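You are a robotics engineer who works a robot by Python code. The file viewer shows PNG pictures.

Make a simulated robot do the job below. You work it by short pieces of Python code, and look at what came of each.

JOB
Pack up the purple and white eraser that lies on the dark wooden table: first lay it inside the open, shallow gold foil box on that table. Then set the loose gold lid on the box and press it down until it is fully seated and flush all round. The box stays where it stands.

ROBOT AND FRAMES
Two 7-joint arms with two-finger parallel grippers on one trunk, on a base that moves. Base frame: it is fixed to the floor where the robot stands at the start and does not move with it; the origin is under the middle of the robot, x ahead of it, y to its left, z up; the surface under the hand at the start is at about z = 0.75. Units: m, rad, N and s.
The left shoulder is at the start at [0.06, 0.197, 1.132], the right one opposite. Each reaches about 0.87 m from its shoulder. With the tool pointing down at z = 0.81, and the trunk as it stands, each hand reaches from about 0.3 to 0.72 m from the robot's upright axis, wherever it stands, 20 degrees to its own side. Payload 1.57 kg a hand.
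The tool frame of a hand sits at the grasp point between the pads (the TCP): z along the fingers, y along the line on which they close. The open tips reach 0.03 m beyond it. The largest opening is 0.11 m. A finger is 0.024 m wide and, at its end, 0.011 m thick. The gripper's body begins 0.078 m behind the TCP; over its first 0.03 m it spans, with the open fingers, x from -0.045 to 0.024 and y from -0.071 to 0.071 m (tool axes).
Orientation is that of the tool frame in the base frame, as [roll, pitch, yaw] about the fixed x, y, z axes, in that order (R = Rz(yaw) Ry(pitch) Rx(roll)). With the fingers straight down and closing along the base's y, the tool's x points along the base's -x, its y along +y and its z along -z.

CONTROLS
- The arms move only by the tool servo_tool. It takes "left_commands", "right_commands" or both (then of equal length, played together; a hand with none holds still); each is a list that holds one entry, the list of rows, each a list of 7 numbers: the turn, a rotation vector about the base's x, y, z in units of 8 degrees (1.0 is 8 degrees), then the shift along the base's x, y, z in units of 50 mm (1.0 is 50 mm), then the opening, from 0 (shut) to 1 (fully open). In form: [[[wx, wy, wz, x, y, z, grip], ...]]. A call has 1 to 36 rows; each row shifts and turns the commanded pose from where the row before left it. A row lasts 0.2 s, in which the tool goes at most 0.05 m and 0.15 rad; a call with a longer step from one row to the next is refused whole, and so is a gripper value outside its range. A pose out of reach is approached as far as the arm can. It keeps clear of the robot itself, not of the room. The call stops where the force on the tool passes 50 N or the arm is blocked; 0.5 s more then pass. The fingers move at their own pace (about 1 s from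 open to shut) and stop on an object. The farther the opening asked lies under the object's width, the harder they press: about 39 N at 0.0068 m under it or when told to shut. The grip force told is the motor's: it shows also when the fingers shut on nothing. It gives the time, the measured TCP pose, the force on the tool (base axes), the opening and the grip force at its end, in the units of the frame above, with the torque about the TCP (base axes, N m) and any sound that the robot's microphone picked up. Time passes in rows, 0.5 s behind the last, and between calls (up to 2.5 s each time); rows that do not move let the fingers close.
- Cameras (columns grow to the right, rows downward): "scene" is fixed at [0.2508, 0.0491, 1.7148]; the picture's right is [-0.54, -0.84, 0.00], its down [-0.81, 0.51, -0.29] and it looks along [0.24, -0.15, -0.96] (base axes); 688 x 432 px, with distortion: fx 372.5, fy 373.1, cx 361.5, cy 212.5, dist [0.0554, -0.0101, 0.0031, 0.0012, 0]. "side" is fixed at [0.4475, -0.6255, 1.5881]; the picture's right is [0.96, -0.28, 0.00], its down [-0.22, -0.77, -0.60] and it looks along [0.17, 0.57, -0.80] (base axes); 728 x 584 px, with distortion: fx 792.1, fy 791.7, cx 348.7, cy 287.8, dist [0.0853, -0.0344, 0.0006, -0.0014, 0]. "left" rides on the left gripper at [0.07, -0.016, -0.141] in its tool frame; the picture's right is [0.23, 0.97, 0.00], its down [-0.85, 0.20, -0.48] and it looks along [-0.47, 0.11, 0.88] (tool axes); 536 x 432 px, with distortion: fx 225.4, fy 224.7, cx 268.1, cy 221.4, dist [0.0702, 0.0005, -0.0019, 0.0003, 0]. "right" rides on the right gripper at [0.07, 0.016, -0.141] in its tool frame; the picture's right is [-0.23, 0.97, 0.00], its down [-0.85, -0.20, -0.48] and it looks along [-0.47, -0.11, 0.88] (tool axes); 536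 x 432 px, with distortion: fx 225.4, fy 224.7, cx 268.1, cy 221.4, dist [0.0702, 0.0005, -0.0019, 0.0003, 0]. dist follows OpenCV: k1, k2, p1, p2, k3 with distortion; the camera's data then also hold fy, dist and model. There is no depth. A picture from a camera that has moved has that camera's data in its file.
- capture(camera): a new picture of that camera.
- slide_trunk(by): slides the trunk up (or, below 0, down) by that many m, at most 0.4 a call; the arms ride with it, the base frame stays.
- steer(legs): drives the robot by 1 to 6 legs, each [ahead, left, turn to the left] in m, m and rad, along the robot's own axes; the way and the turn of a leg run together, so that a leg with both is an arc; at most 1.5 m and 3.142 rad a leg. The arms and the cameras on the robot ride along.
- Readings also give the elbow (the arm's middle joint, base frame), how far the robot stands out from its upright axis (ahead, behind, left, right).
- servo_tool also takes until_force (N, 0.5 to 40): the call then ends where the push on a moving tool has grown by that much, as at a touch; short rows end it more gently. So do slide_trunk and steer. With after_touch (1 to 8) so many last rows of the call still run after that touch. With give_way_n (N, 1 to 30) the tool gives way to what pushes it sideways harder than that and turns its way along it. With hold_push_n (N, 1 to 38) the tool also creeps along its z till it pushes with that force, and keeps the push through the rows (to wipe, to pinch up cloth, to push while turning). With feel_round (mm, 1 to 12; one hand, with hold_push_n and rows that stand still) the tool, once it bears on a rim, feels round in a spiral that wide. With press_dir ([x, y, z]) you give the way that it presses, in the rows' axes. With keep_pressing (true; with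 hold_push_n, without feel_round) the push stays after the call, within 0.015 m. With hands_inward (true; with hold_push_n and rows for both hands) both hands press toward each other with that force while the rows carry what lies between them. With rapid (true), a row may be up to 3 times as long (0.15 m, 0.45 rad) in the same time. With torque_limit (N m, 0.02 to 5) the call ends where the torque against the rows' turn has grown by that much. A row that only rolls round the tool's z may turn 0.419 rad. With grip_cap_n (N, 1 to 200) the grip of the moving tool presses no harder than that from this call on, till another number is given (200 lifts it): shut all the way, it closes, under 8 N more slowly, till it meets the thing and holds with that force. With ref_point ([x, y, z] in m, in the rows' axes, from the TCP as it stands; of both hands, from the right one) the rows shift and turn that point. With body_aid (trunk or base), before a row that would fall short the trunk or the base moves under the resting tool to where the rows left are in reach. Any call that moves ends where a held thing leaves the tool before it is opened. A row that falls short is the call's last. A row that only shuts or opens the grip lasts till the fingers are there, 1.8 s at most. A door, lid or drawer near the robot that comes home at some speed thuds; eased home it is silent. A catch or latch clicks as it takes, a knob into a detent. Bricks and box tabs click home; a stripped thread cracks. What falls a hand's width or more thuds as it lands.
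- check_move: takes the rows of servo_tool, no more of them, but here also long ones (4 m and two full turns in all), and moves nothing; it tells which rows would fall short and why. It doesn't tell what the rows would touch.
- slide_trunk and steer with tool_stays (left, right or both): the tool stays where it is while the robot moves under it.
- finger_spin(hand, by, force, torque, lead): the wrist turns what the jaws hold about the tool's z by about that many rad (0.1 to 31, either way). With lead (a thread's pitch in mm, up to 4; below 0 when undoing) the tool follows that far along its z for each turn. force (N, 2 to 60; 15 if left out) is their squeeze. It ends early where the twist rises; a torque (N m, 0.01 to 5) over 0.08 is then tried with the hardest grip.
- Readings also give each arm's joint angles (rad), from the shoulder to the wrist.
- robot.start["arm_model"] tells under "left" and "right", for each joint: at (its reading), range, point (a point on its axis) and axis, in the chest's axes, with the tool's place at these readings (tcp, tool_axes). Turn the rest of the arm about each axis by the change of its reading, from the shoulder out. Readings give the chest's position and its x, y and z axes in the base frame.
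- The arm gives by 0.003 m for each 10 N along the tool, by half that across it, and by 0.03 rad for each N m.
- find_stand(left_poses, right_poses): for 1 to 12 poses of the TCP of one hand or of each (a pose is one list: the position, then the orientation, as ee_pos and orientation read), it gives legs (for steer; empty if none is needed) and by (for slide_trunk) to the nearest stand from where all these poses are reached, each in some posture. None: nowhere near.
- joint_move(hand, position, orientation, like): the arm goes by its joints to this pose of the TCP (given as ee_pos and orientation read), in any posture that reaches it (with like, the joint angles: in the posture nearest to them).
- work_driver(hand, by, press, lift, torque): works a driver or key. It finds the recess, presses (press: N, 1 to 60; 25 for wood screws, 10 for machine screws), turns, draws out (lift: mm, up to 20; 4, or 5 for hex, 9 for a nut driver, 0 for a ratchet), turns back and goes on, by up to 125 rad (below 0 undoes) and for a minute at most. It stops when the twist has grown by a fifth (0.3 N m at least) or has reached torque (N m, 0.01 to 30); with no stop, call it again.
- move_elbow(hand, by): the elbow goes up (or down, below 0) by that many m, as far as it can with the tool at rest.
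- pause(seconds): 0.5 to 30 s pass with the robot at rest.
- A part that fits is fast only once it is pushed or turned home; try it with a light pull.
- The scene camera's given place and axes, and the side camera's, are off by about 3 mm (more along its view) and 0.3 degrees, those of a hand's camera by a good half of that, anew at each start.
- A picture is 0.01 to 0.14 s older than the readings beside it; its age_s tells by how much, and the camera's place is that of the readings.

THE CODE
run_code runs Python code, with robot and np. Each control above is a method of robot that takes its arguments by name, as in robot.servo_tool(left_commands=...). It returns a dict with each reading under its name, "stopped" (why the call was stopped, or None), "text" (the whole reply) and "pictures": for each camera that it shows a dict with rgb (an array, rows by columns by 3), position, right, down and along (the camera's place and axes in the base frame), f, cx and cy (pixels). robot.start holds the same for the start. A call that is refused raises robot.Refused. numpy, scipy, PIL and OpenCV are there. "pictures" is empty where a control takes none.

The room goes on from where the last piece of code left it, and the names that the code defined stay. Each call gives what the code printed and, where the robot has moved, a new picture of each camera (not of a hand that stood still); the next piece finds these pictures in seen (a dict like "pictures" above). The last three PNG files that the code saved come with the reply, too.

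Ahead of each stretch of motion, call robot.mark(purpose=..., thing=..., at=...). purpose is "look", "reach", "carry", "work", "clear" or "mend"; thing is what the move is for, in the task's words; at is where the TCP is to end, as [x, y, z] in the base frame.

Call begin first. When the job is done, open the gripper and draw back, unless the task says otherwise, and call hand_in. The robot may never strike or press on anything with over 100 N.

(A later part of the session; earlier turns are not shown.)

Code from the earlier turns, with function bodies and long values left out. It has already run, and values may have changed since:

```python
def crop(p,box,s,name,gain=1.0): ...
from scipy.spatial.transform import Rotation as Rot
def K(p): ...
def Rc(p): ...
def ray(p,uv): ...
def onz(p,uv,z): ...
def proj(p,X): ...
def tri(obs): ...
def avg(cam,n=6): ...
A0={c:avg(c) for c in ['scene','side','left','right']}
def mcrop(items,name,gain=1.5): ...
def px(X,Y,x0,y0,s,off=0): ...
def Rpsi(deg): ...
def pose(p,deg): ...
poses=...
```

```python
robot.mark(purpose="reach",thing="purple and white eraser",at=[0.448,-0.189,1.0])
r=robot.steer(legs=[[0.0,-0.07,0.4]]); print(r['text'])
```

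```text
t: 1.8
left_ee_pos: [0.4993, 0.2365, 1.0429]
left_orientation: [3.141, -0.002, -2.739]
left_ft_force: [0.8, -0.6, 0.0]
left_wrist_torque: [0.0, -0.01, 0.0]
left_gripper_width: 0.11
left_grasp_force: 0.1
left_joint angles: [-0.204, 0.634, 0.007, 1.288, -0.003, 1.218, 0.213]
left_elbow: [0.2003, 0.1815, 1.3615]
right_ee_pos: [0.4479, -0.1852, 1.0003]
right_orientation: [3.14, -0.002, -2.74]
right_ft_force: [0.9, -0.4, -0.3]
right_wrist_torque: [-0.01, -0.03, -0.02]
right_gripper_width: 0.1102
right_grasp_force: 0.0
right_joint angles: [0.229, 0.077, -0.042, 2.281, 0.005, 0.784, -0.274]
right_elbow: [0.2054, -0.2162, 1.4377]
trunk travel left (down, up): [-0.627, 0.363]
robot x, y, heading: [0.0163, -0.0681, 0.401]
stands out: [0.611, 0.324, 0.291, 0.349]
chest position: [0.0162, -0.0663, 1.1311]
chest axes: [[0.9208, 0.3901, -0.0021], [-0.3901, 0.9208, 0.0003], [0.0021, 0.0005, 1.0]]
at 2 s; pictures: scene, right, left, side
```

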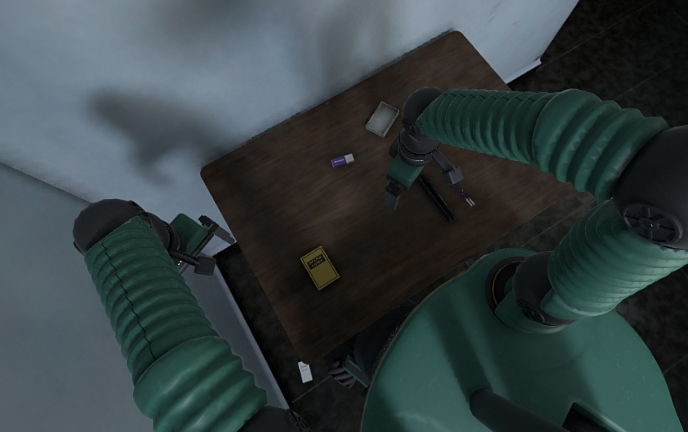

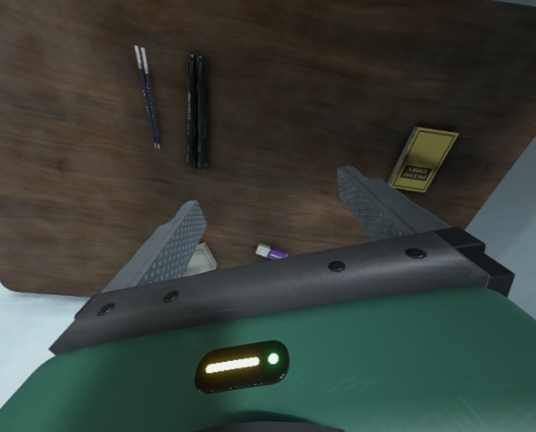

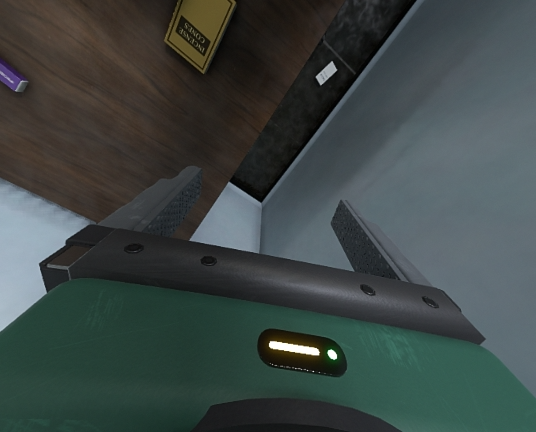

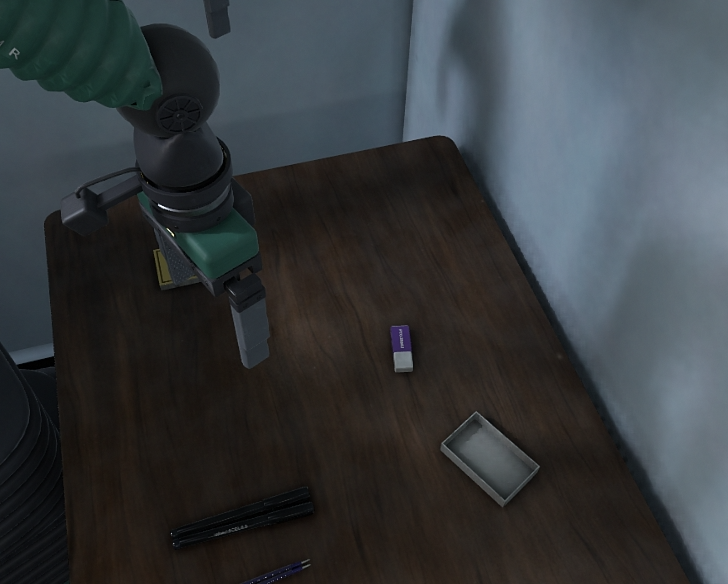

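```python
from scipy.interpolate import CubicSpline, PchipInterpolator
from scipy.spatial.transform import Slerp
A1={c:avg(c) for c in ['scene','side','left','right']}
last=r
def cur(r=None):
    r=r or last
    return np.array(r['right_ee_pos']),Rot.from_euler('xyz',r['right_orientation'])
def psi_of(R): 
    x=-R.as_matrix()[:,0]; return np.degrees(np.arctan2(x[1],x[0]))
def rows_from(ps,Rs,gs):
    out=[]
    for i in range(1,len(ps)):
        w=(Rs[i]*Rs[i-1].inv()).as_rotvec()/np.radians(8)
        out.append([float(v) for v in list(w)+list((ps[i]-ps[i-1])/.05)+[gs[i]]])
    return out
def bez(C,t):
    C=[np.array(c,float) for c in C]
    while len(C)>1: C=[a*(1-t)+b*t for a,b in zip(C[:-1],C[1:])]
    return C[0]
def path(p0,R0,ctrl,R1,g,n,rot=(0,1)):
    tt=np.linspace(0,1,400); pts=np.array([bez([p0]+list(ctrl),t) for t in tt])
    s=np.r_[0,np.cumsum(np.linalg.norm(np.diff(pts,axis=0),axis=1))]; s/=max(s[-1],1e-9)
    u=np.linspace(0,1,n+1); ease=lambda u:0.5-0.5*np.cos(np.pi*np.clip(u,0,1))
    ps=np.array([np.interp(ease(u),s,pts[:,k]) for k in range(3)]).T
    dw=(R1*R0.inv()).as_rotvec()
    Rs=[Rot.from_rotvec(dw*e)*R0 for e in ease((u-rot[0])/(rot[1]-rot[0]))]
    gs=[g(x) if callable(g) else g for x in u]
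    rows=rows_from(ps,Rs,gs); a=np.array(rows)
    print('max step',np.linalg.norm(a[:,3:6],axis=1).max()*.05,np.linalg.norm(a[:,:3],axis=1).max()*np.radians(8))
    return rows
def show(r):
    print({k:r[k] for k in r if (k.startswith('right') or k in('t','stopped','chest position'))}); 
    print('psi',psi_of(cur(r)[1]),'z axis',cur(r)[1].as_matrix()[:,2])
p0,R0=cur()
W=[([.655,-.14,.83],76.5),([.655,-.14,.782],76.5),([.68,-.22,.85],97),([.703,-.305,.83],117.2),([.703,-.305,.78],117.2),([.703,-.305,.86],117.2),([.56,-.12,.88],150),([.43,.065,.83],180),([.43,.065,.782],180),([.56,-.12,.88],150),([.703,-.305,.80],117.2)]
rows=rows_from([p0]+[np.array(w[0]) for w in W],[R0]+[Rpsi(w[1]) for w in W],[0.5]*(len(W)+1))
print(robot.check_move(right_commands=[rows])['text'])
```

```text
every row is in reach
at 2 s; pictures: scene, side
```

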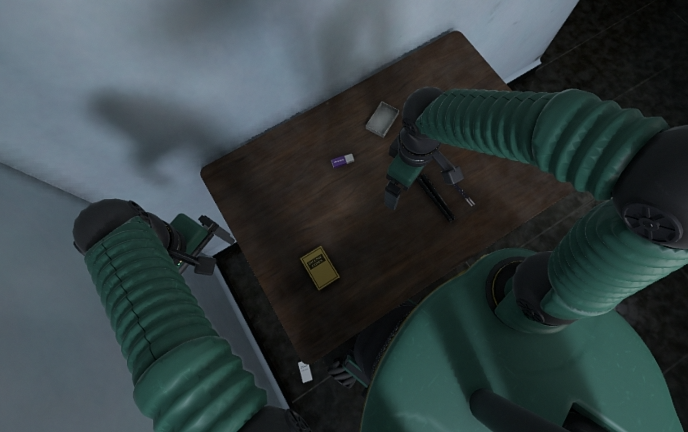

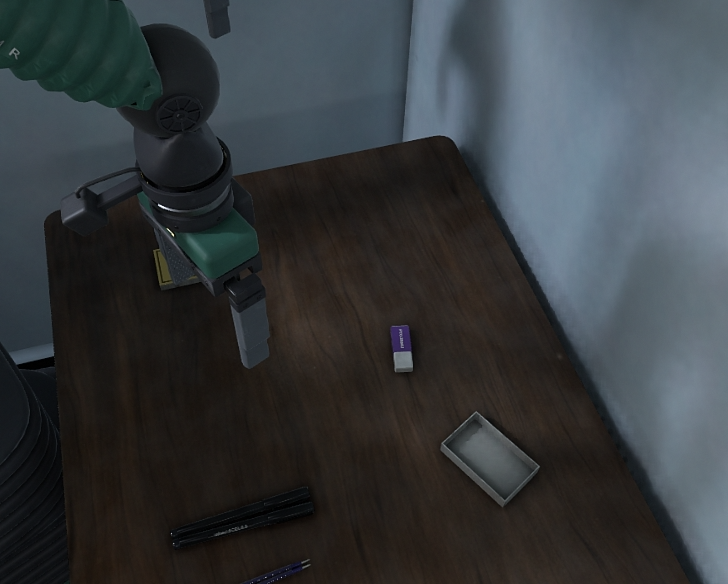

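```python
p0,R0=cur()
tgt=[.6547,-.140,.82]
rows=path(p0,R0,[[.64,-.143,.93],tgt],Rpsi(76.5),0.40,13,rot=(0,0.9))
robot.mark(purpose="reach",thing="purple and white eraser",at=[.6547,-.140,.783])
last=robot.servo_tool(right_commands=[rows]); print(last['text']); show(last)
A2={c:avg(c) for c in ['scene','side','right']}; r2=last
```

```text
max step 0.035149084176148426 0.12441238522813752
t: 5.4
left_ee_pos: [0.5012, 0.2347, 1.0424]
left_orientation: [3.14, -0.002, -2.74]
left_ft_force: [0.4, 0.5, 0.3]
left_wrist_torque: [0.0, -0.01, 0.02]
left_gripper_width: 0.11
left_grasp_force: 0.1
left_joint angles: [-0.208, 0.632, 0.007, 1.293, -0.005, 1.218, 0.215]
left_elbow: [0.2007, 0.1771, 1.3607]
right_ee_pos: [0.6529, -0.1388, 0.8218]
right_orientation: [-3.137, -0.002, -1.806]
right_ft_force: [0.2, 0.0, 0.2]
right_wrist_torque: [0.01, 0.0, -0.01]
right_gripper_width: 0.0441
right_grasp_force: 0.1
right_joint angles: [0.311, 0.99, 0.12, 1.428, -0.155, 0.728, -1.063]
right_elbow: [0.4218, -0.1968, 1.2739]
right joints allow a turn about the tool's z of: [4.712, -2.443]
trunk travel left (down, up): [-0.627, 0.363]
robot x, y, heading: [0.0164, -0.0682, 0.399]
stands out: [0.62, 0.324, 0.291, 0.385]
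chest position: [0.0166, -0.0681, 1.1318]
chest axes: [[0.9211, 0.3893, -0.0029], [-0.3893, 0.9211, 0.0009], [0.003, 0.0003, 1.0]]
{'stopped': None, 't': 5.4, 'right_ee_pos': [0.6529, -0.1388, 0.8218], 'right_orientation': [-3.137, -0.002, -1.806], 'right_ft_force': [0.2, 0.0, 0.2], 'right_wrist_torque': [0.01, 0.0, -0.01], 'right_gripper_width': 0.0441, 'right_grasp_force': 0.1, 'right_joint angles': [0.311, 0.99, 0.12, 1.428, -0.155, 0.728, -1.063], 'right_elbow': [0.4218, -0.1968, 1.2739], "right joints allow a turn about the tool's z of": [4.712, -2.443], 'chest position': [0.0166, -0.0681, 1.1318]}
psi 76.52382219937333 z axis [ 0.004 -0.003 -1.   ]
at 5 s; pictures: scene, right, side
```

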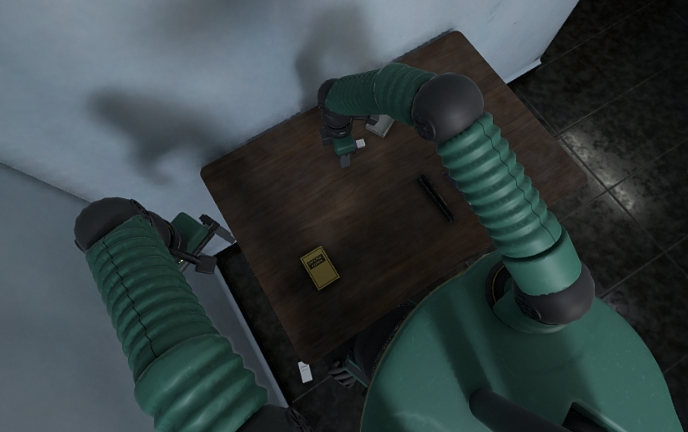

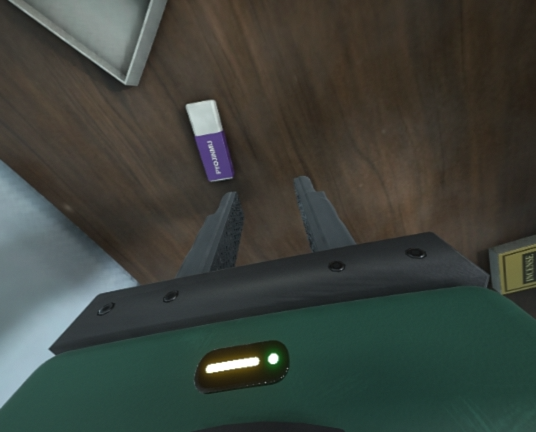

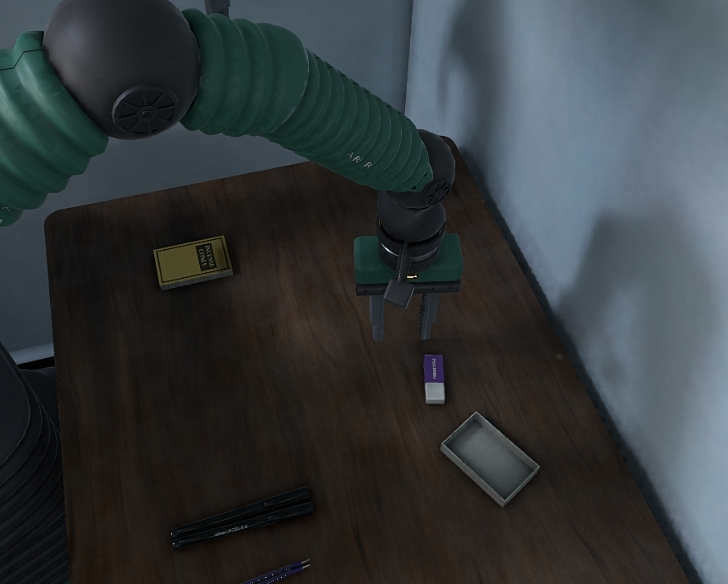

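```python
mcrop([(A2['right'],(170,85,250,195),8),(A2['side'],(410,345,460,415),12)],'a.png',1.3)
mcrop([(A2['right'],(0,0,180,100),7)],'b.png',1.3)
mcrop([(A2['right'],(190,160,350,280),7)],'c.png',1.5)
print({k:v for k,v in A2['right'].items() if k!='rgb'})
```

```text
{'position': array([ 0.62  , -0.2031,  0.9628]), 'right': array([-0.894,  0.448, -0.004]), 'down': array([0.3919, 0.7862, 0.4779]), 'along': array([ 0.2172,  0.4256, -0.8784]), 'f': 225.4, 'cx': 268.1, 'cy': 221.4, 'fy': 224.7, 'dist': array([ 0.0702,  0.0005, -0.0019,  0.0003,  0.    ]), 'model': 'radial', 'age_s': 0.039}
at 5 s; pictures: a.png, b.png, c.png
```

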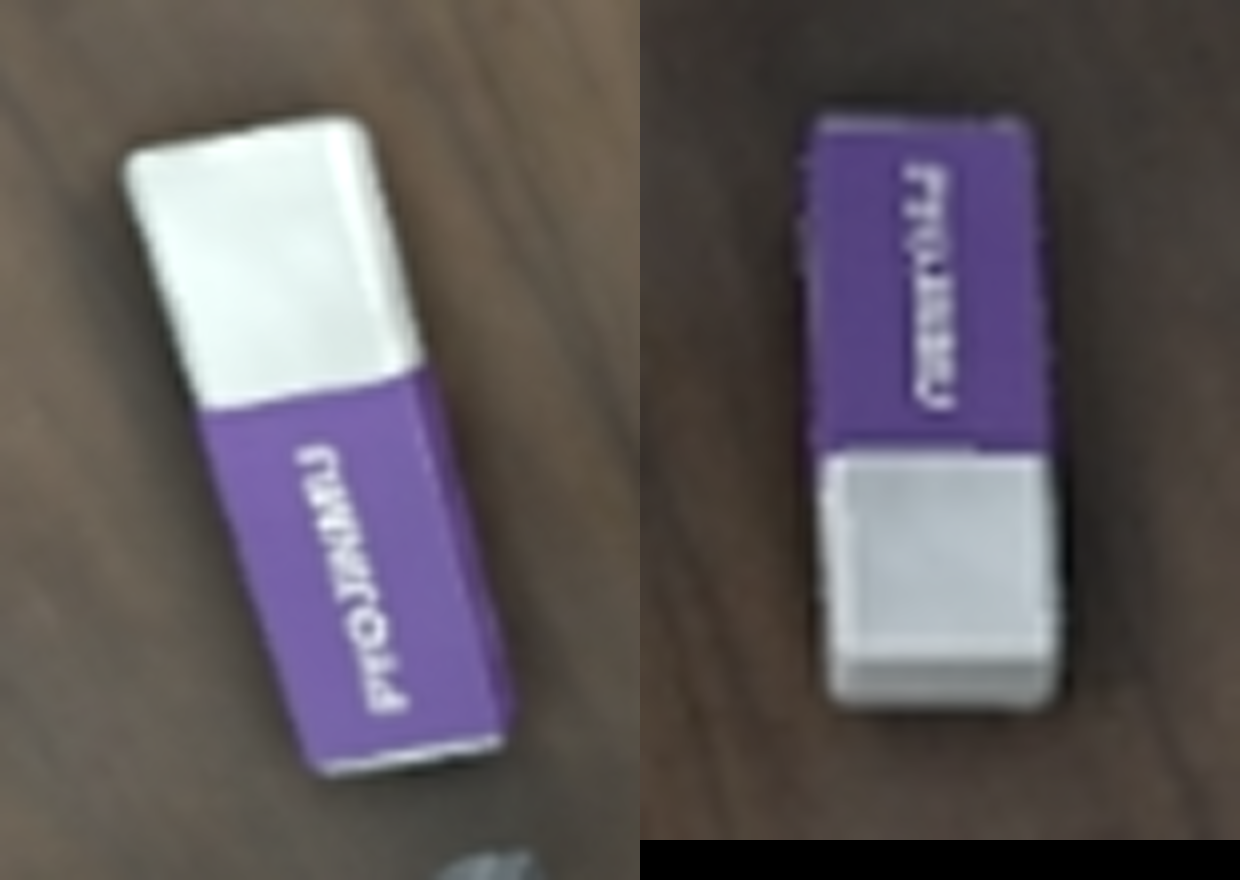

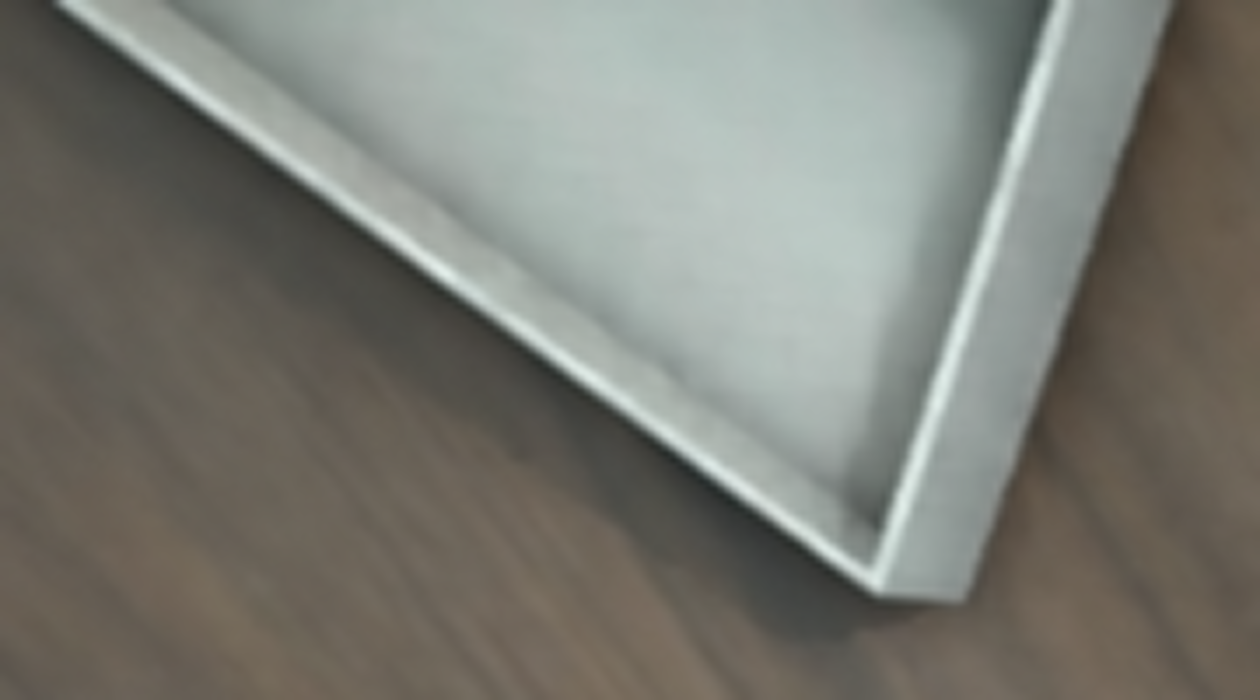

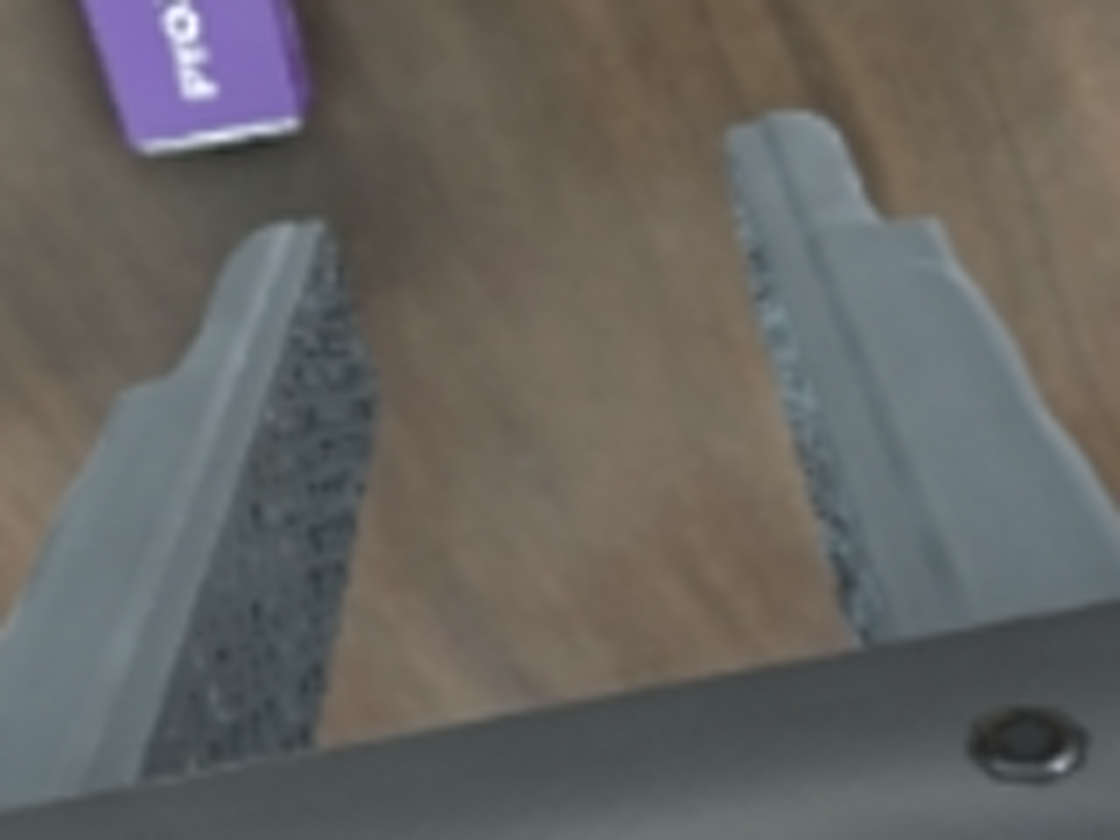

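```python
rr=[px(*a,170,85,8) for a in [(503,745),(318,780),(122,155),(340,115)]]
sd=[px(*a,410,345,12,640) for a in [(815,115),(1033,117),(1060,660),(828,660)]]
E2=[]
for a,b in zip(rr,sd):
    print(tri([(A2['right'],a),(A2['side'],b)]),onz(A2['right'],a,.761),onz(A2['side'],b,.761)); E2.append(onz(A2['right'],a,.761))
E2=np.array(E2);d=E2[0]+E2[1]-E2[2]-E2[3];print(E2.mean(0),np.degrees(np.arctan2(d[1],d[0])),np.linalg.norm(d)/2,np.linalg.norm(E2[0]-E2[1]))
print('box corner',tri([(A2['right'],px(878,597,0,0,7)),(A0['side'],px(412,128,425,395,8)),(A0['left'],px(1345,515,0,125,10,660))]))
print(onz(A2['right'],px(878,597,0,0,7),.767),onz(A2['right'],px(965,605,0,0,7),.75))
p0,R0=cur()
for y in (-.022,.022):
    print(proj(A2['right'],p0+R0.apply([.012,y,.03])),proj(A2['right'],p0+R0.apply([-.012,y,.03])))
print(px(328,220,190,160,7),px(380,395,190,160,7),px(724,130,190,160,7))
q=robot.capture(camera='side')['pictures']['side']; print(np.abs(q['rgb'][340:420,410:460]-A2['side']['rgb'][340:420,410:460]).max())
```

```text
(array([ 0.6769, -0.1622,  0.7673]), [array([-0.07,  0.03]), array([-0.02, -0.  ])]) [ 0.6787 -0.1609  0.761 ] [ 0.6788 -0.1586  0.761 ]
(array([ 0.6985, -0.1674,  0.7652]), [array([-0.16,  0.14]), array([-0.09,  0.07])]) [ 0.7    -0.1667  0.761 ] [ 0.7   -0.165  0.761]
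(array([ 0.6796, -0.2267,  0.7661]), [array([ 0.09, -0.08]), array([ 0.1 , -0.06])]) [ 0.6812 -0.2273  0.761 ] [ 0.6809 -0.2242  0.761 ]
(array([ 0.6586, -0.2205,  0.7661]), [array([ 0.88, -0.41]), array([ 0.64, -0.19])]) [ 0.6603 -0.221   0.761 ] [ 0.6591 -0.218   0.761 ]
[ 0.6801 -0.194   0.761 ] 72.8898834293514 0.06312823057041733 0.022091876702319897
box corner (array([ 0.7098, -0.2513,  0.7661]), [array([4.12, 3.58]), array([0.67, 0.79]), array([-1.55,  0.06])])
[ 0.7103 -0.2539  0.767 ] [ 0.7101 -0.2538  0.75  ]
[[237.9323 191.3902]] [[246.1327 217.1508]]
[[291.9521 179.308 ]] [[297.0368 206.4882]]
[236.4286 191.    ] [243.8571 216.    ] [293.     178.1429]
3.3333333333333357
at 5 s; pictures: none, as the robot has not moved
```

```python
p0,R0=cur()
tgt=np.array([.6797,-.1935,.785])
C=[[.6797,-.1935,.822],[.6797,-.1935,.812],tgt]
rows=path(p0,R0,C,Rpsi(73),0.40,8,rot=(0,0.7))
print(p0+np.cumsum(np.array(rows)[:,3:6],0)*.05)
robot.mark(purpose="reach",thing="purple and white eraser",at=list(map(float,tgt)))
last=robot.servo_tool(right_commands=[rows]); show(last)
A3={c:avg(c) for c in ['side','right']}; r3=last
mcrop([(A3['right'],(210,135,320,270),7)],'a.png',1.3)
mcrop([(A3['right'],(0,0,240,160),5)],'b.png',1.3)
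```

```text
max step 0.016324108648236853 0.016842275441913145
[[ 0.6543 -0.1417  0.8218]
 [ 0.6584 -0.15    0.8217]
 [ 0.6645 -0.1625  0.821 ]
 [ 0.6716 -0.1769  0.8185]
 [ 0.6777 -0.1895  0.8105]
 [ 0.6796 -0.1932  0.7975]
 [ 0.6797 -0.1935  0.7883]
 [ 0.6797 -0.1935  0.785 ]]
{'stopped': None, 't': 7.3, 'right_ee_pos': [0.6808, -0.1958, 0.7824], 'right_orientation': [3.134, 0.0, -1.869], 'right_ft_force': [0.8, 0.6, 0.5], 'right_wrist_torque': [-0.03, -0.02, 0.01], 'right_gripper_width': 0.0441, 'right_grasp_force': 0.0, 'right_joint angles': [0.414, 1.138, 0.113, 1.255, -0.147, 0.761, -1.131], 'right_elbow': [0.4419, -0.2264, 1.2332], "right joints allow a turn about the tool's z of": [4.712, -2.269], 'chest position': [0.0168, -0.0684, 1.1318]}
psi 72.91418809004915 z axis [-0.0073  0.0022 -1.    ]
at 7 s; pictures: scene, right, side, a.png, b.png
```

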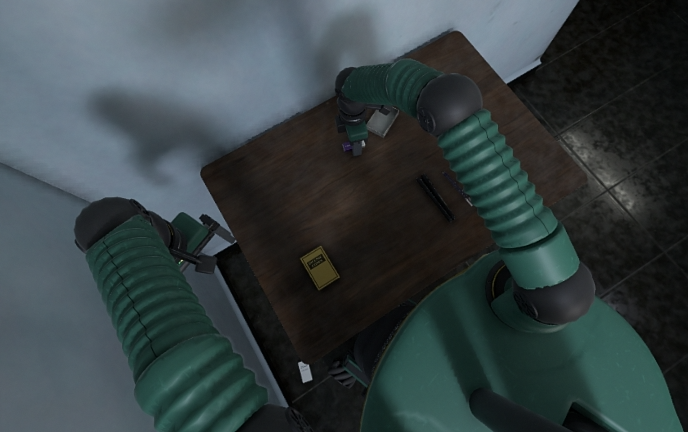

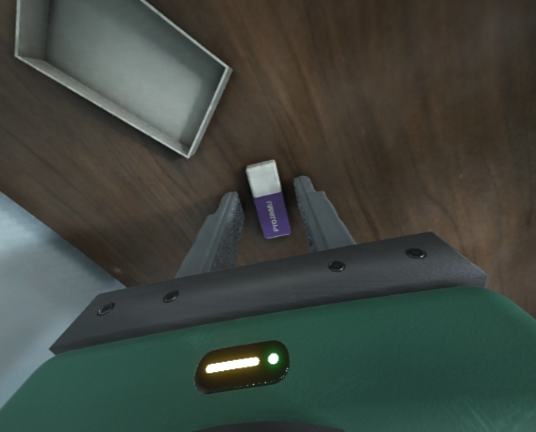

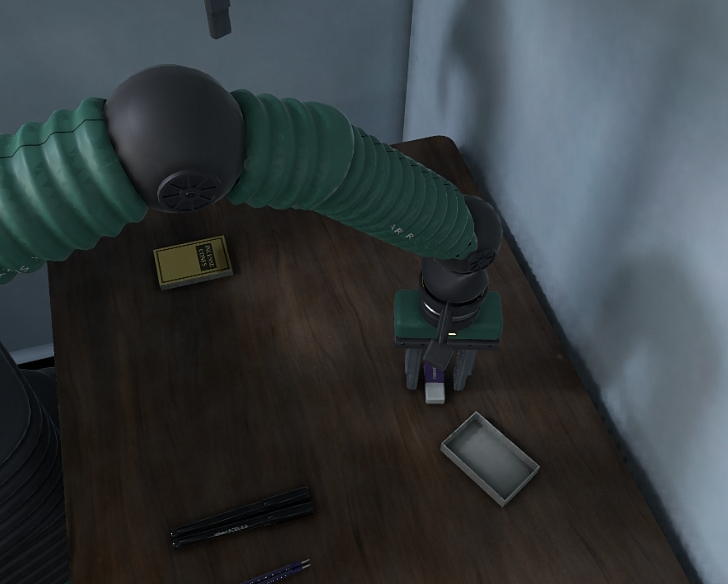

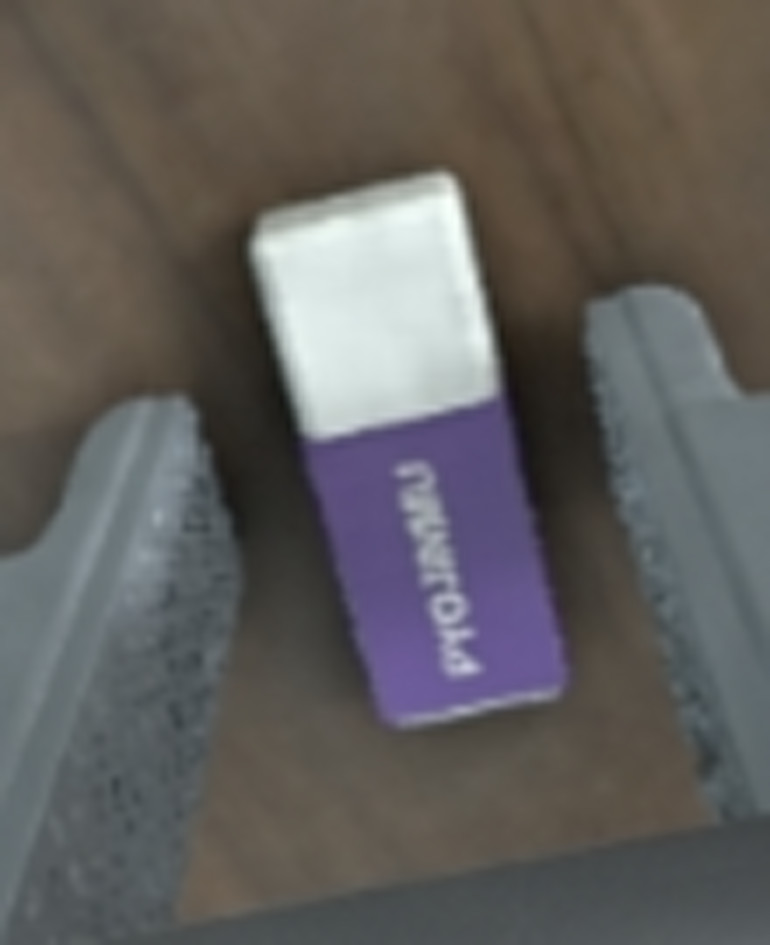

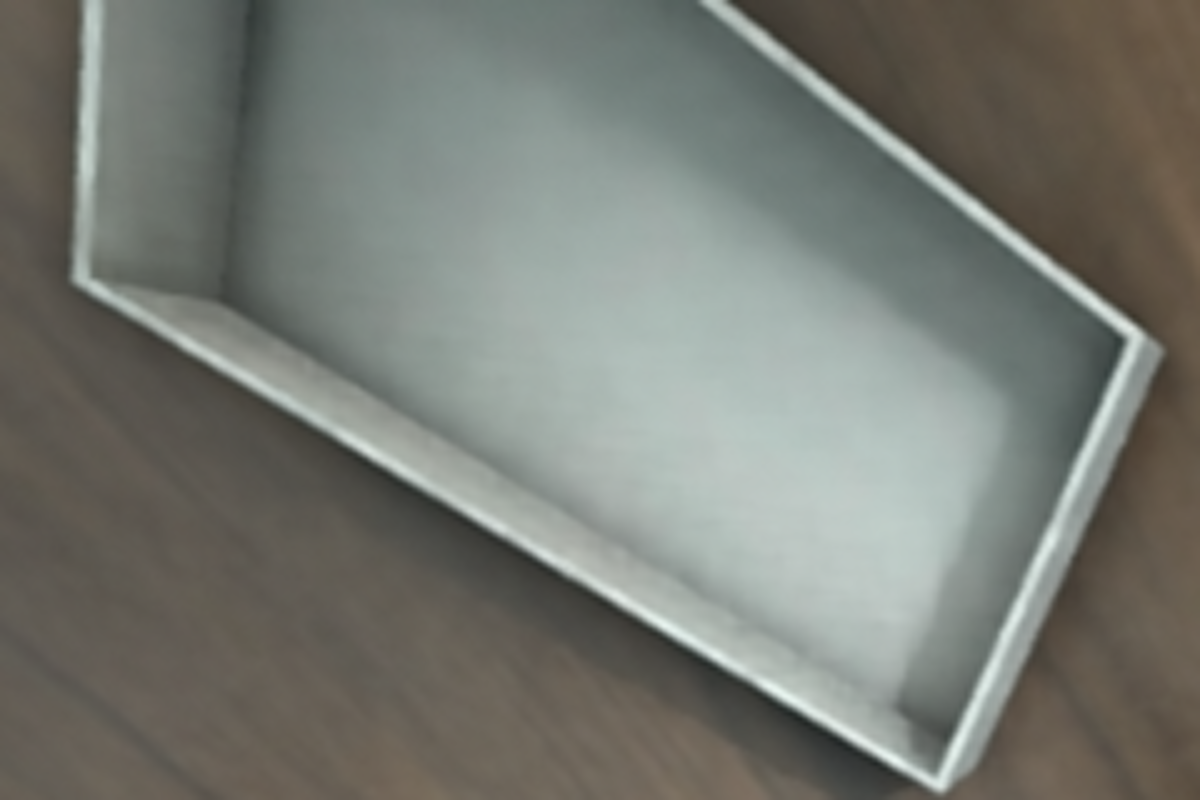

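```python
r3p=[px(*a,210,135,7) for a in [(568,697),(390,732),(250,243),(460,188)]]
for a,b in zip(rr,r3p): print(tri([(A2['right'],a),(A3['right'],b)]),onz(A3['right'],b,.761))
print(tri([(A2['right'],px(878,597,0,0,7)),(A3['right'],px(942,794,0,0,5))]))
bb=np.array([onz(A3['right'],px(*a,0,0,5),.767) for a in [(942,794),(73,283),(1147,335)]]);print(bb,np.linalg.norm(bb[0]-bb[1]),np.linalg.norm(bb[0]-bb[2]),(bb[1]+bb[2])/2)
d=bb[0]-bb[1];print(np.degrees(np.arctan2(d[1],d[0])));d=bb[0]-bb[2];print(np.degrees(np.arctan2(d[1],d[0]))+90)
print(onz(A3['right'],px(1166,350,0,0,5),.75))
for A,r_ in ((A0,robot.start),(A1,r),(A2,r2),(A3,r3)):
    p,R=cur(r_); print(R.inv().apply(A['right']['position']-p),R.inv().apply(A['right']['along']))
print(robot.capture(camera='right')['text'])
```

```text
(array([ 0.6774, -0.1618,  0.7655]), [array([-0.  , -0.02]), array([-0.01,  0.  ])]) [ 0.6783 -0.1591  0.761 ]
(array([ 0.6989, -0.1672,  0.7637]), [array([ 0.04, -0.05]), array([-0.05,  0.04])]) [ 0.6997 -0.1657  0.761 ]
(array([ 0.6803, -0.2268,  0.7646]), [array([-0.19,  0.18]), array([ 0.19, -0.23])]) [ 0.6813 -0.2261  0.761 ]
(array([ 0.6594, -0.2207,  0.7647]), [array([ 0.19, -0.28]), array([-0.22,  0.25])]) [ 0.6595 -0.22    0.761 ]
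(array([ 0.7087, -0.253 ,  0.7703]), [array([ 0.13, -0.13]), array([-0.14,  0.11])])
[[ 0.7099 -0.2529  0.767 ]
 [ 0.7534 -0.3366  0.767 ]
 [ 0.6561 -0.2807  0.767 ]] 0.0943001222868625 0.060540043145857404 [ 0.7047 -0.3086  0.767 ]
117.45434042624838
117.25005696195896
[ 0.656  -0.2807  0.75  ]
[ 0.0716  0.0156 -0.1419] [-0.4675 -0.1081  0.8774]
[ 0.0699  0.0177 -0.1422] [-0.4666 -0.1102  0.8776]
[ 0.0705  0.0164 -0.1409] [-0.4663 -0.108   0.878 ]
[ 0.0698  0.017  -0.1434] [-0.4665 -0.1068  0.878 ]
taken
at 7 s; pictures: none, as the robot has not moved
```

```python
Ms=[]
for A,r_ in ((A0,robot.start),(A1,r),(A2,r2),(A3,r3)):
    p,R=cur(r_); Ms.append(R.inv()*Rot.from_matrix(Rc(A['right']).T))
M=Rot.concatenate(Ms).mean(); print(M.as_matrix().T)
al=np.array([-.4667,-.1083,.8778]);al/=np.linalg.norm(al); rt=np.array([al[1],-al[0],0]);rt/=np.linalg.norm(rt); dn=np.cross(al,rt)
Mtc=Rot.from_matrix(np.array([rt,dn,al]).T); print(Mtc.as_matrix().T)
ctool=np.array([.07,.0162,-.141])
def tcp(p):
    R=Rot.from_matrix(Rc(p).T)*Mtc.inv(); return np.array(p['position'])-R.apply(ctool),R
for A,r_ in ((A0,robot.start),(A1,r),(A2,r2),(A3,r3)):
    p,R=tcp(A['right']); print(p,psi_of(R),R.as_matrix()[:,2],'| read',cur(r_)[0], tcp(r_['pictures']['right'])[0] if 'right' in r_['pictures'] else None)
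print(tcp(seen['right'])[0])
for i in range(3): print(tcp(robot.capture(camera='right')['pictures']['right'])[0])
```

```text
[[-0.2271  0.9739 -0.0006]
 [-0.8547 -0.1997 -0.4791]
 [-0.4667 -0.1083  0.8778]]
[[-0.226   0.9741  0.    ]
 [-0.855  -0.1984 -0.4791]
 [-0.4667 -0.1083  0.8778]]
[ 0.3531 -0.2783  1.0004] -0.06673303444566338 [-0.0008  0.0011 -1.    ] | read [ 0.3545 -0.2778  0.9995] [ 0.3531 -0.2783  1.0004]
[ 0.4475 -0.184   1.0016] 22.929976384965332 [-0.0018 -0.0006 -1.    ] | read [ 0.4479 -0.1852  1.0003] None
[ 0.6526 -0.1393  0.8217] 76.4465961018906 [ 0.0029 -0.003  -1.    ] | read [ 0.6529 -0.1388  0.8218] None
[ 0.6799 -0.1954  0.7847] 72.97116713315442 [-0.0085  0.0023 -1.    ] | read [ 0.6808 -0.1958  0.7824] None
[ 0.6799 -0.1954  0.7847]
[ 0.6799 -0.1954  0.7847]
[ 0.6799 -0.1954  0.7847]
[ 0.6799 -0.1954  0.7847]
at 7 s; pictures: none, as the robot has not moved
```

```python
robot.mark(purpose="reach",thing="purple and white eraser",at=[.680,-.195,.7835])
last=robot.servo_tool(right_commands=[[[0,0,0,0,0,0,0.0]]],grip_cap_n=15); show(last)
A4={c:avg(c) for c in ['right']}; r4=last; print(tcp(A4['right'])[0])
mcrop([(A4['right'],(210,135,320,270),7)],'a.png',1.3)
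```

```text
{'stopped': None, 't': 8.8, 'right_ee_pos': [0.6809, -0.1955, 0.7827], 'right_orientation': [3.134, 0.007, -1.869], 'right_ft_force': [-0.1, 1.0, 0.5], 'right_mean force': [-0.01, 0.11, 0.07], 'right_wrist_torque': [0.02, -0.01, -0.03], 'right_gripper_width': 0.0214, 'right_grasp_force': 13.5, 'right_joint angles': [0.417, 1.134, 0.117, 1.26, -0.145, 0.756, -1.134], 'right_elbow': [0.4408, -0.2255, 1.2289], "right joints allow a turn about the tool's z of": [4.712, -2.269], 'chest position': [0.0168, -0.0684, 1.1318]}
psi 72.91418809004915 z axis [-0.0052  0.0089 -0.9999]
[ 0.6794 -0.1945  0.7851]
at 9 s; pictures: scene, right, side, a.png
```

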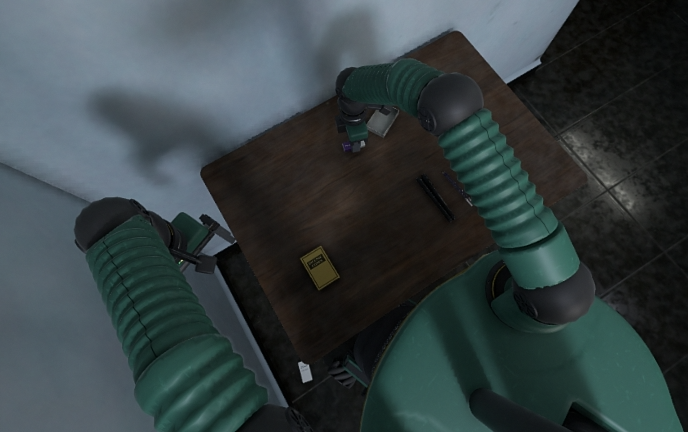

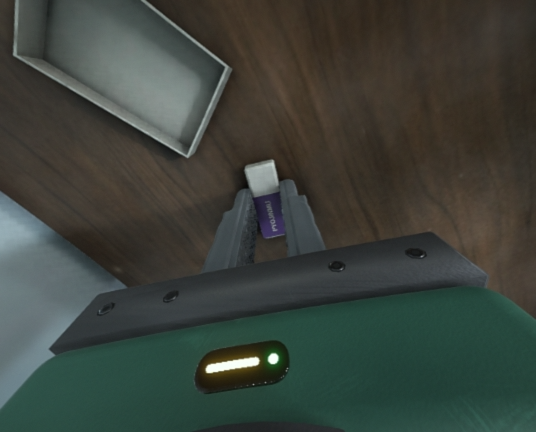

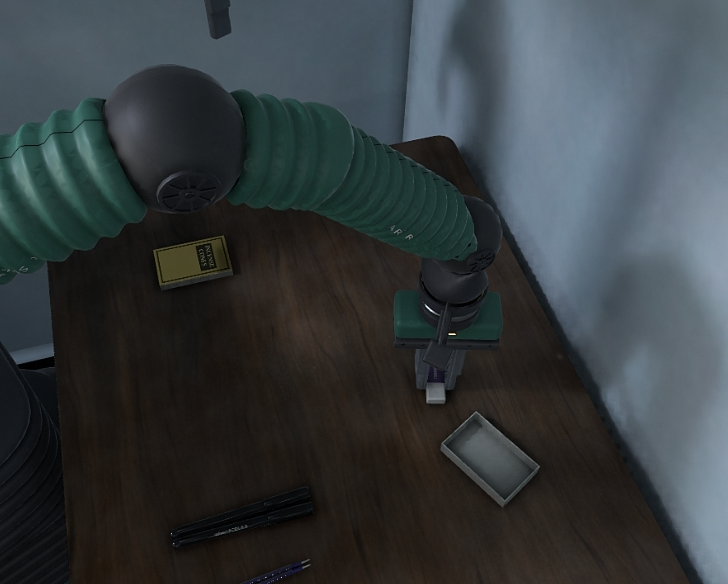

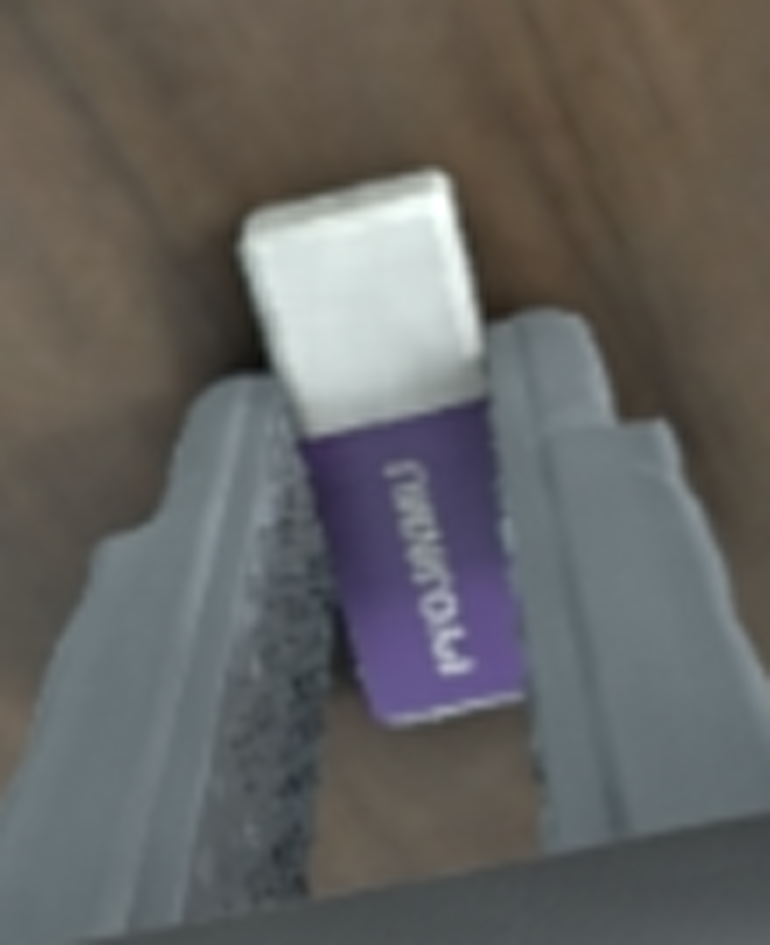

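```python
def est(*pairs):
    ps=[];Rs=[]
    for r_,A in pairs:
        for p,R in (cur(r_),tcp(A['right'])): ps.append(p);Rs.append(R)
    return np.mean(ps,0),Rot.concatenate(Rs).mean()
p0,R0=est((r3,A3),(r4,A4)); print(p0,psi_of(R0),R0.as_matrix()[:,2])
tgt=np.array([.7045,-.3085,.814])
rows=path(p0,R0,[p0+[0,0,.075],tgt+[0,0,.035],tgt],Rpsi(117.3),0.0,12,rot=(0.12,0.95))
print(p0+np.cumsum(np.array(rows)[:,3:6],0)*.05)
robot.mark(purpose="carry",thing="purple and white eraser",at=[.7045,-.3085,.785])
last=robot.servo_tool(right_commands=[rows]); show(last)
A5={c:avg(c) for c in ['side','right']}; r5=last; print(tcp(A5['right'])[0],tcp(A5['right'])[1].as_matrix()[:,2])
mcrop([(A5['right'],(190,100,340,270),6)],'a.png',1.2)
```

```text
[ 0.6802 -0.1953  0.7837] 72.89822099977977 [-0.0061  0.0051 -1.    ]
max step 0.020591078803679084 0.12167843704851755
[[ 0.6803 -0.1953  0.7865]
 [ 0.6804 -0.1961  0.7944]
 [ 0.6811 -0.1995  0.8065]
 [ 0.683  -0.2082  0.8204]
 [ 0.6862 -0.2231  0.8319]
 [ 0.6903 -0.2421  0.8387]
 [ 0.6946 -0.2622  0.8405]
 [ 0.6986 -0.2808  0.838 ]
 [ 0.7018 -0.2958  0.8321]
 [ 0.7038 -0.3052  0.8239]
 [ 0.7045 -0.3083  0.8167]
 [ 0.7045 -0.3085  0.814 ]]
{'stopped': None, 't': 11.8, 'right_ee_pos': [0.7034, -0.3086, 0.8141], 'right_orientation': [-3.141, -0.003, -1.091], 'right_ft_force': [-0.4, 0.3, -0.4], 'right_wrist_torque': [0.0, 0.02, -0.03], 'right_gripper_width': 0.0212, 'right_grasp_force': 13.9, 'right_joint angles': [0.698, 1.166, 0.29, 1.107, -0.342, 0.906, -2.019], 'right_elbow': [0.4337, -0.3048, 1.2256], "right joints allow a turn about the tool's z of": [5.585, -1.222], 'chest position': [0.0176, -0.0688, 1.131]}
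psi 117.4903045512272 z axis [ 0.0019 -0.0024 -1.    ]
[ 0.7022 -0.306   0.8144] [ 0.0026 -0.0009 -1.    ]
at 12 s; pictures: scene, right, side, a.png
```

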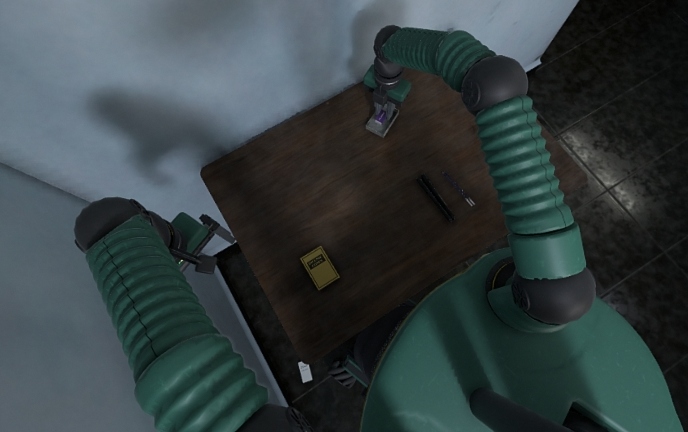

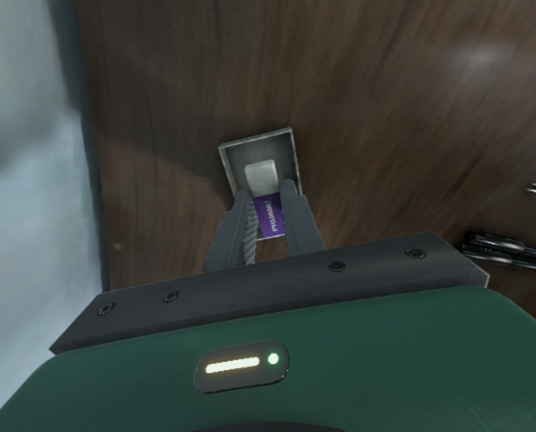

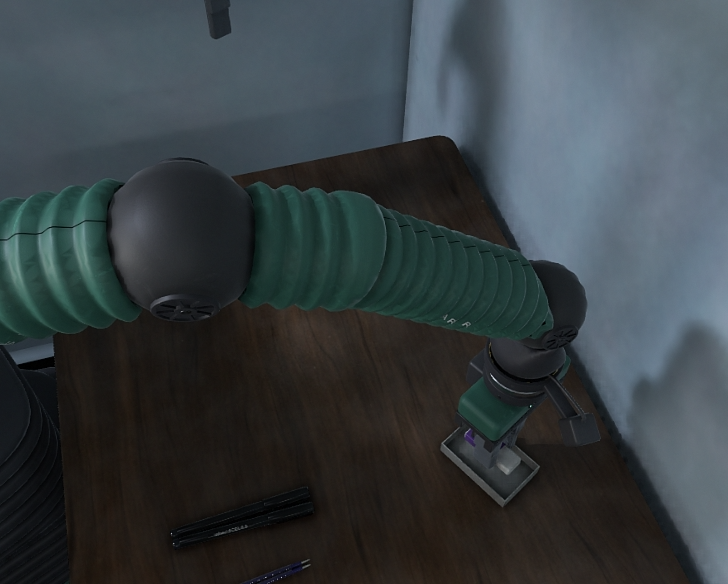

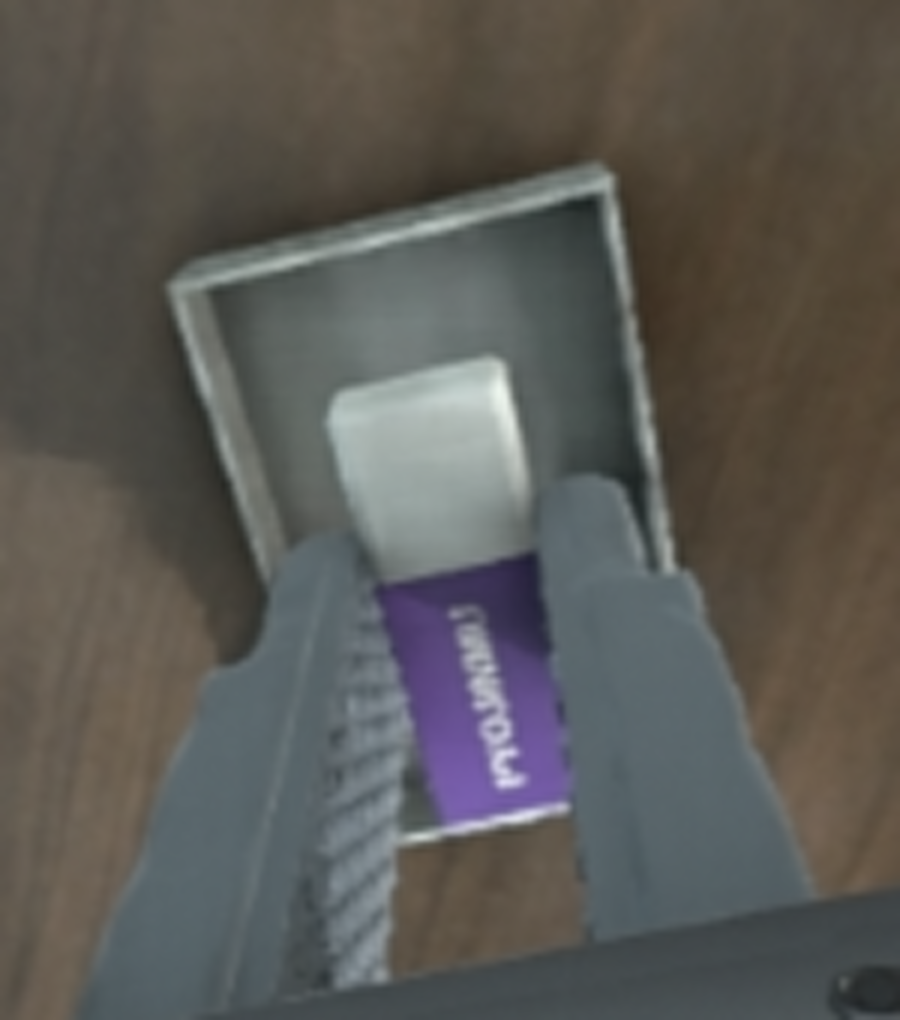

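```python
CT=dict(A5['right']); CT.update(position=ctool,right=rt,down=dn,along=al)
def onplane(p,uv,k,val):
    o,d=ray(p,uv); return o+d*(val-o[k])/d[k]
for a in [(203,678),(695,572),(255,655),(270,590),(310,537),(645,565),(625,490),(590,475),(540,490),(90,1010),(810,890)]:
    print(a,onplane(CT,px(*a,190,100,6),0,.012))
print('tips 44',[onplane(CT,px(*a,190,160,7),2,.03) for a in [(328,220),(380,395),(724,130)]])
for z in (.044,.047,.05):
    c=np.array([onplane(CT,px(*a,190,100,6),2,z) for a in [(168,288),(612,178),(405,845)]]); print(z,c,c[1,1]-c[0,1],(c[0]+c[1])/2,(c[0,0]+c[1,0])/2-c[2,0])
for z in (.062,.064,.066):
    print([onplane(CT,px(*a,190,100,6),2,z) for a in [(192,262),(598,162)]])
```

```text
(203, 678) [ 0.012  -0.0275 -0.0072]
(695, 572) [ 0.012   0.0271 -0.0068]
(255, 655) [ 0.012  -0.0221 -0.0039]
(270, 590) [ 0.012  -0.0229  0.0154]
(310, 537) [ 0.012  -0.0196  0.032 ]
(645, 565) [ 0.012   0.0223 -0.002 ]
(625, 490) [0.012  0.0226 0.0232]
(590, 475) [0.012  0.0188 0.0319]
(540, 490) [0.012  0.012  0.0304]
(90, 1010) [ 0.012 -0.026 -0.063]
(810, 890) [ 0.012   0.0265 -0.0646]
tips 44 [array([ 0.012 , -0.0234,  0.03  ]), array([-0.0111, -0.0238,  0.03  ]), array([0.0122, 0.0227, 0.03  ])]
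0.044 [[ 0.0451 -0.0303  0.044 ]
 [ 0.0451  0.0286  0.044 ]
 [-0.0467 -0.022   0.044 ]] 0.058932153145012836 [ 0.0451 -0.0008  0.044 ] 0.09174139628109126
0.047 [[ 0.0447 -0.0311  0.047 ]
 [ 0.0447  0.0288  0.047 ]
 [-0.0486 -0.0226  0.047 ]] 0.05988780968249954 [ 0.0447 -0.0011  0.047 ] 0.09322909459916304
0.05 [[ 0.0443 -0.0318  0.05  ]
 [ 0.0443  0.029   0.05  ]
 [-0.0505 -0.0232  0.05  ]] 0.060843466219986236 [ 0.0443 -0.0014  0.05  ] 0.09471679291723478
[array([ 0.0452, -0.0303,  0.062 ]), array([0.0451, 0.0283, 0.062 ])]
[array([ 0.045 , -0.0308,  0.064 ]), array([0.0448, 0.0284, 0.064 ])]
[array([ 0.0448, -0.0312,  0.066 ]), array([0.0446, 0.0285, 0.066 ])]
at 12 s; pictures: none, as the robot has not moved
```

```python
dz=[.004,.005,.005,.005,.004,.002,.0015,.001,.001,.001,.001,.001,.001]
rows=[[0,0,0,(.0004/.05/2 if i<2 else 0),(.0002/.05/2 if i<2 else 0),-d/.05,0.0] for i,d in enumerate(dz)]
robot.mark(purpose="carry",thing="purple and white eraser",at=[.7035,-.3075,.785])
last=robot.servo_tool(right_commands=[rows],until_force=2.5); show(last); print(last['text'][:300])
A6={c:avg(c) for c in ['side','right']}; r6=last; print(tcp(A6['right'])[0],tcp(A6['right'])[1].as_matrix()[:,2])
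mcrop([(A6['right'],(190,100,340,270),6)],'a.png',1.2)
```

```text
{'stopped': "stopped in row 12 (right hand): the force on the tool changed by as much as was asked; the commanded pose now lies on the row's line, as far along as the tool got", 't': 14.8, 'right_ee_pos': [0.7044, -0.3077, 0.7845], 'right_orientation': [-3.141, -0.003, -1.091], 'right_ft_force': [0.5, 0.0, 0.1], 'right_wrist_torque': [0.02, 0.0, 0.01], 'right_gripper_width': 0.0212, 'right_grasp_force': 14.2, 'right_joint angles': [0.689, 1.237, 0.281, 1.065, -0.349, 0.878, -2.019], 'right_elbow': [0.4366, -0.3011, 1.2026], "right joints allow a turn about the tool's z of": [5.585, -1.222], 'chest position': [0.0175, -0.0687, 1.131]}
psi 117.4903045512272 z axis [ 0.0019 -0.0024 -1.    ]
t: 14.8
left_ee_pos: [0.5013, 0.2347, 1.0424]
left_orientation: [3.14, -0.002, -2.74]
left_ft_force: [0.1, -1.2, 0.2]
left_wrist_torque: [0.01, -0.01, 0.06]
left_gripper_width: 0.11
left_grasp_force: 0.0
left_joint angles: [-0.206, 0.632, 0.007, 1.293, -0.005, 1.216, 0.213]
left_elbow: [0.2007, 0.17
[ 0.705  -0.3069  0.7853] [ 0.0041 -0.0027 -1.    ]
at 15 s; pictures: scene, right, side, a.png
```

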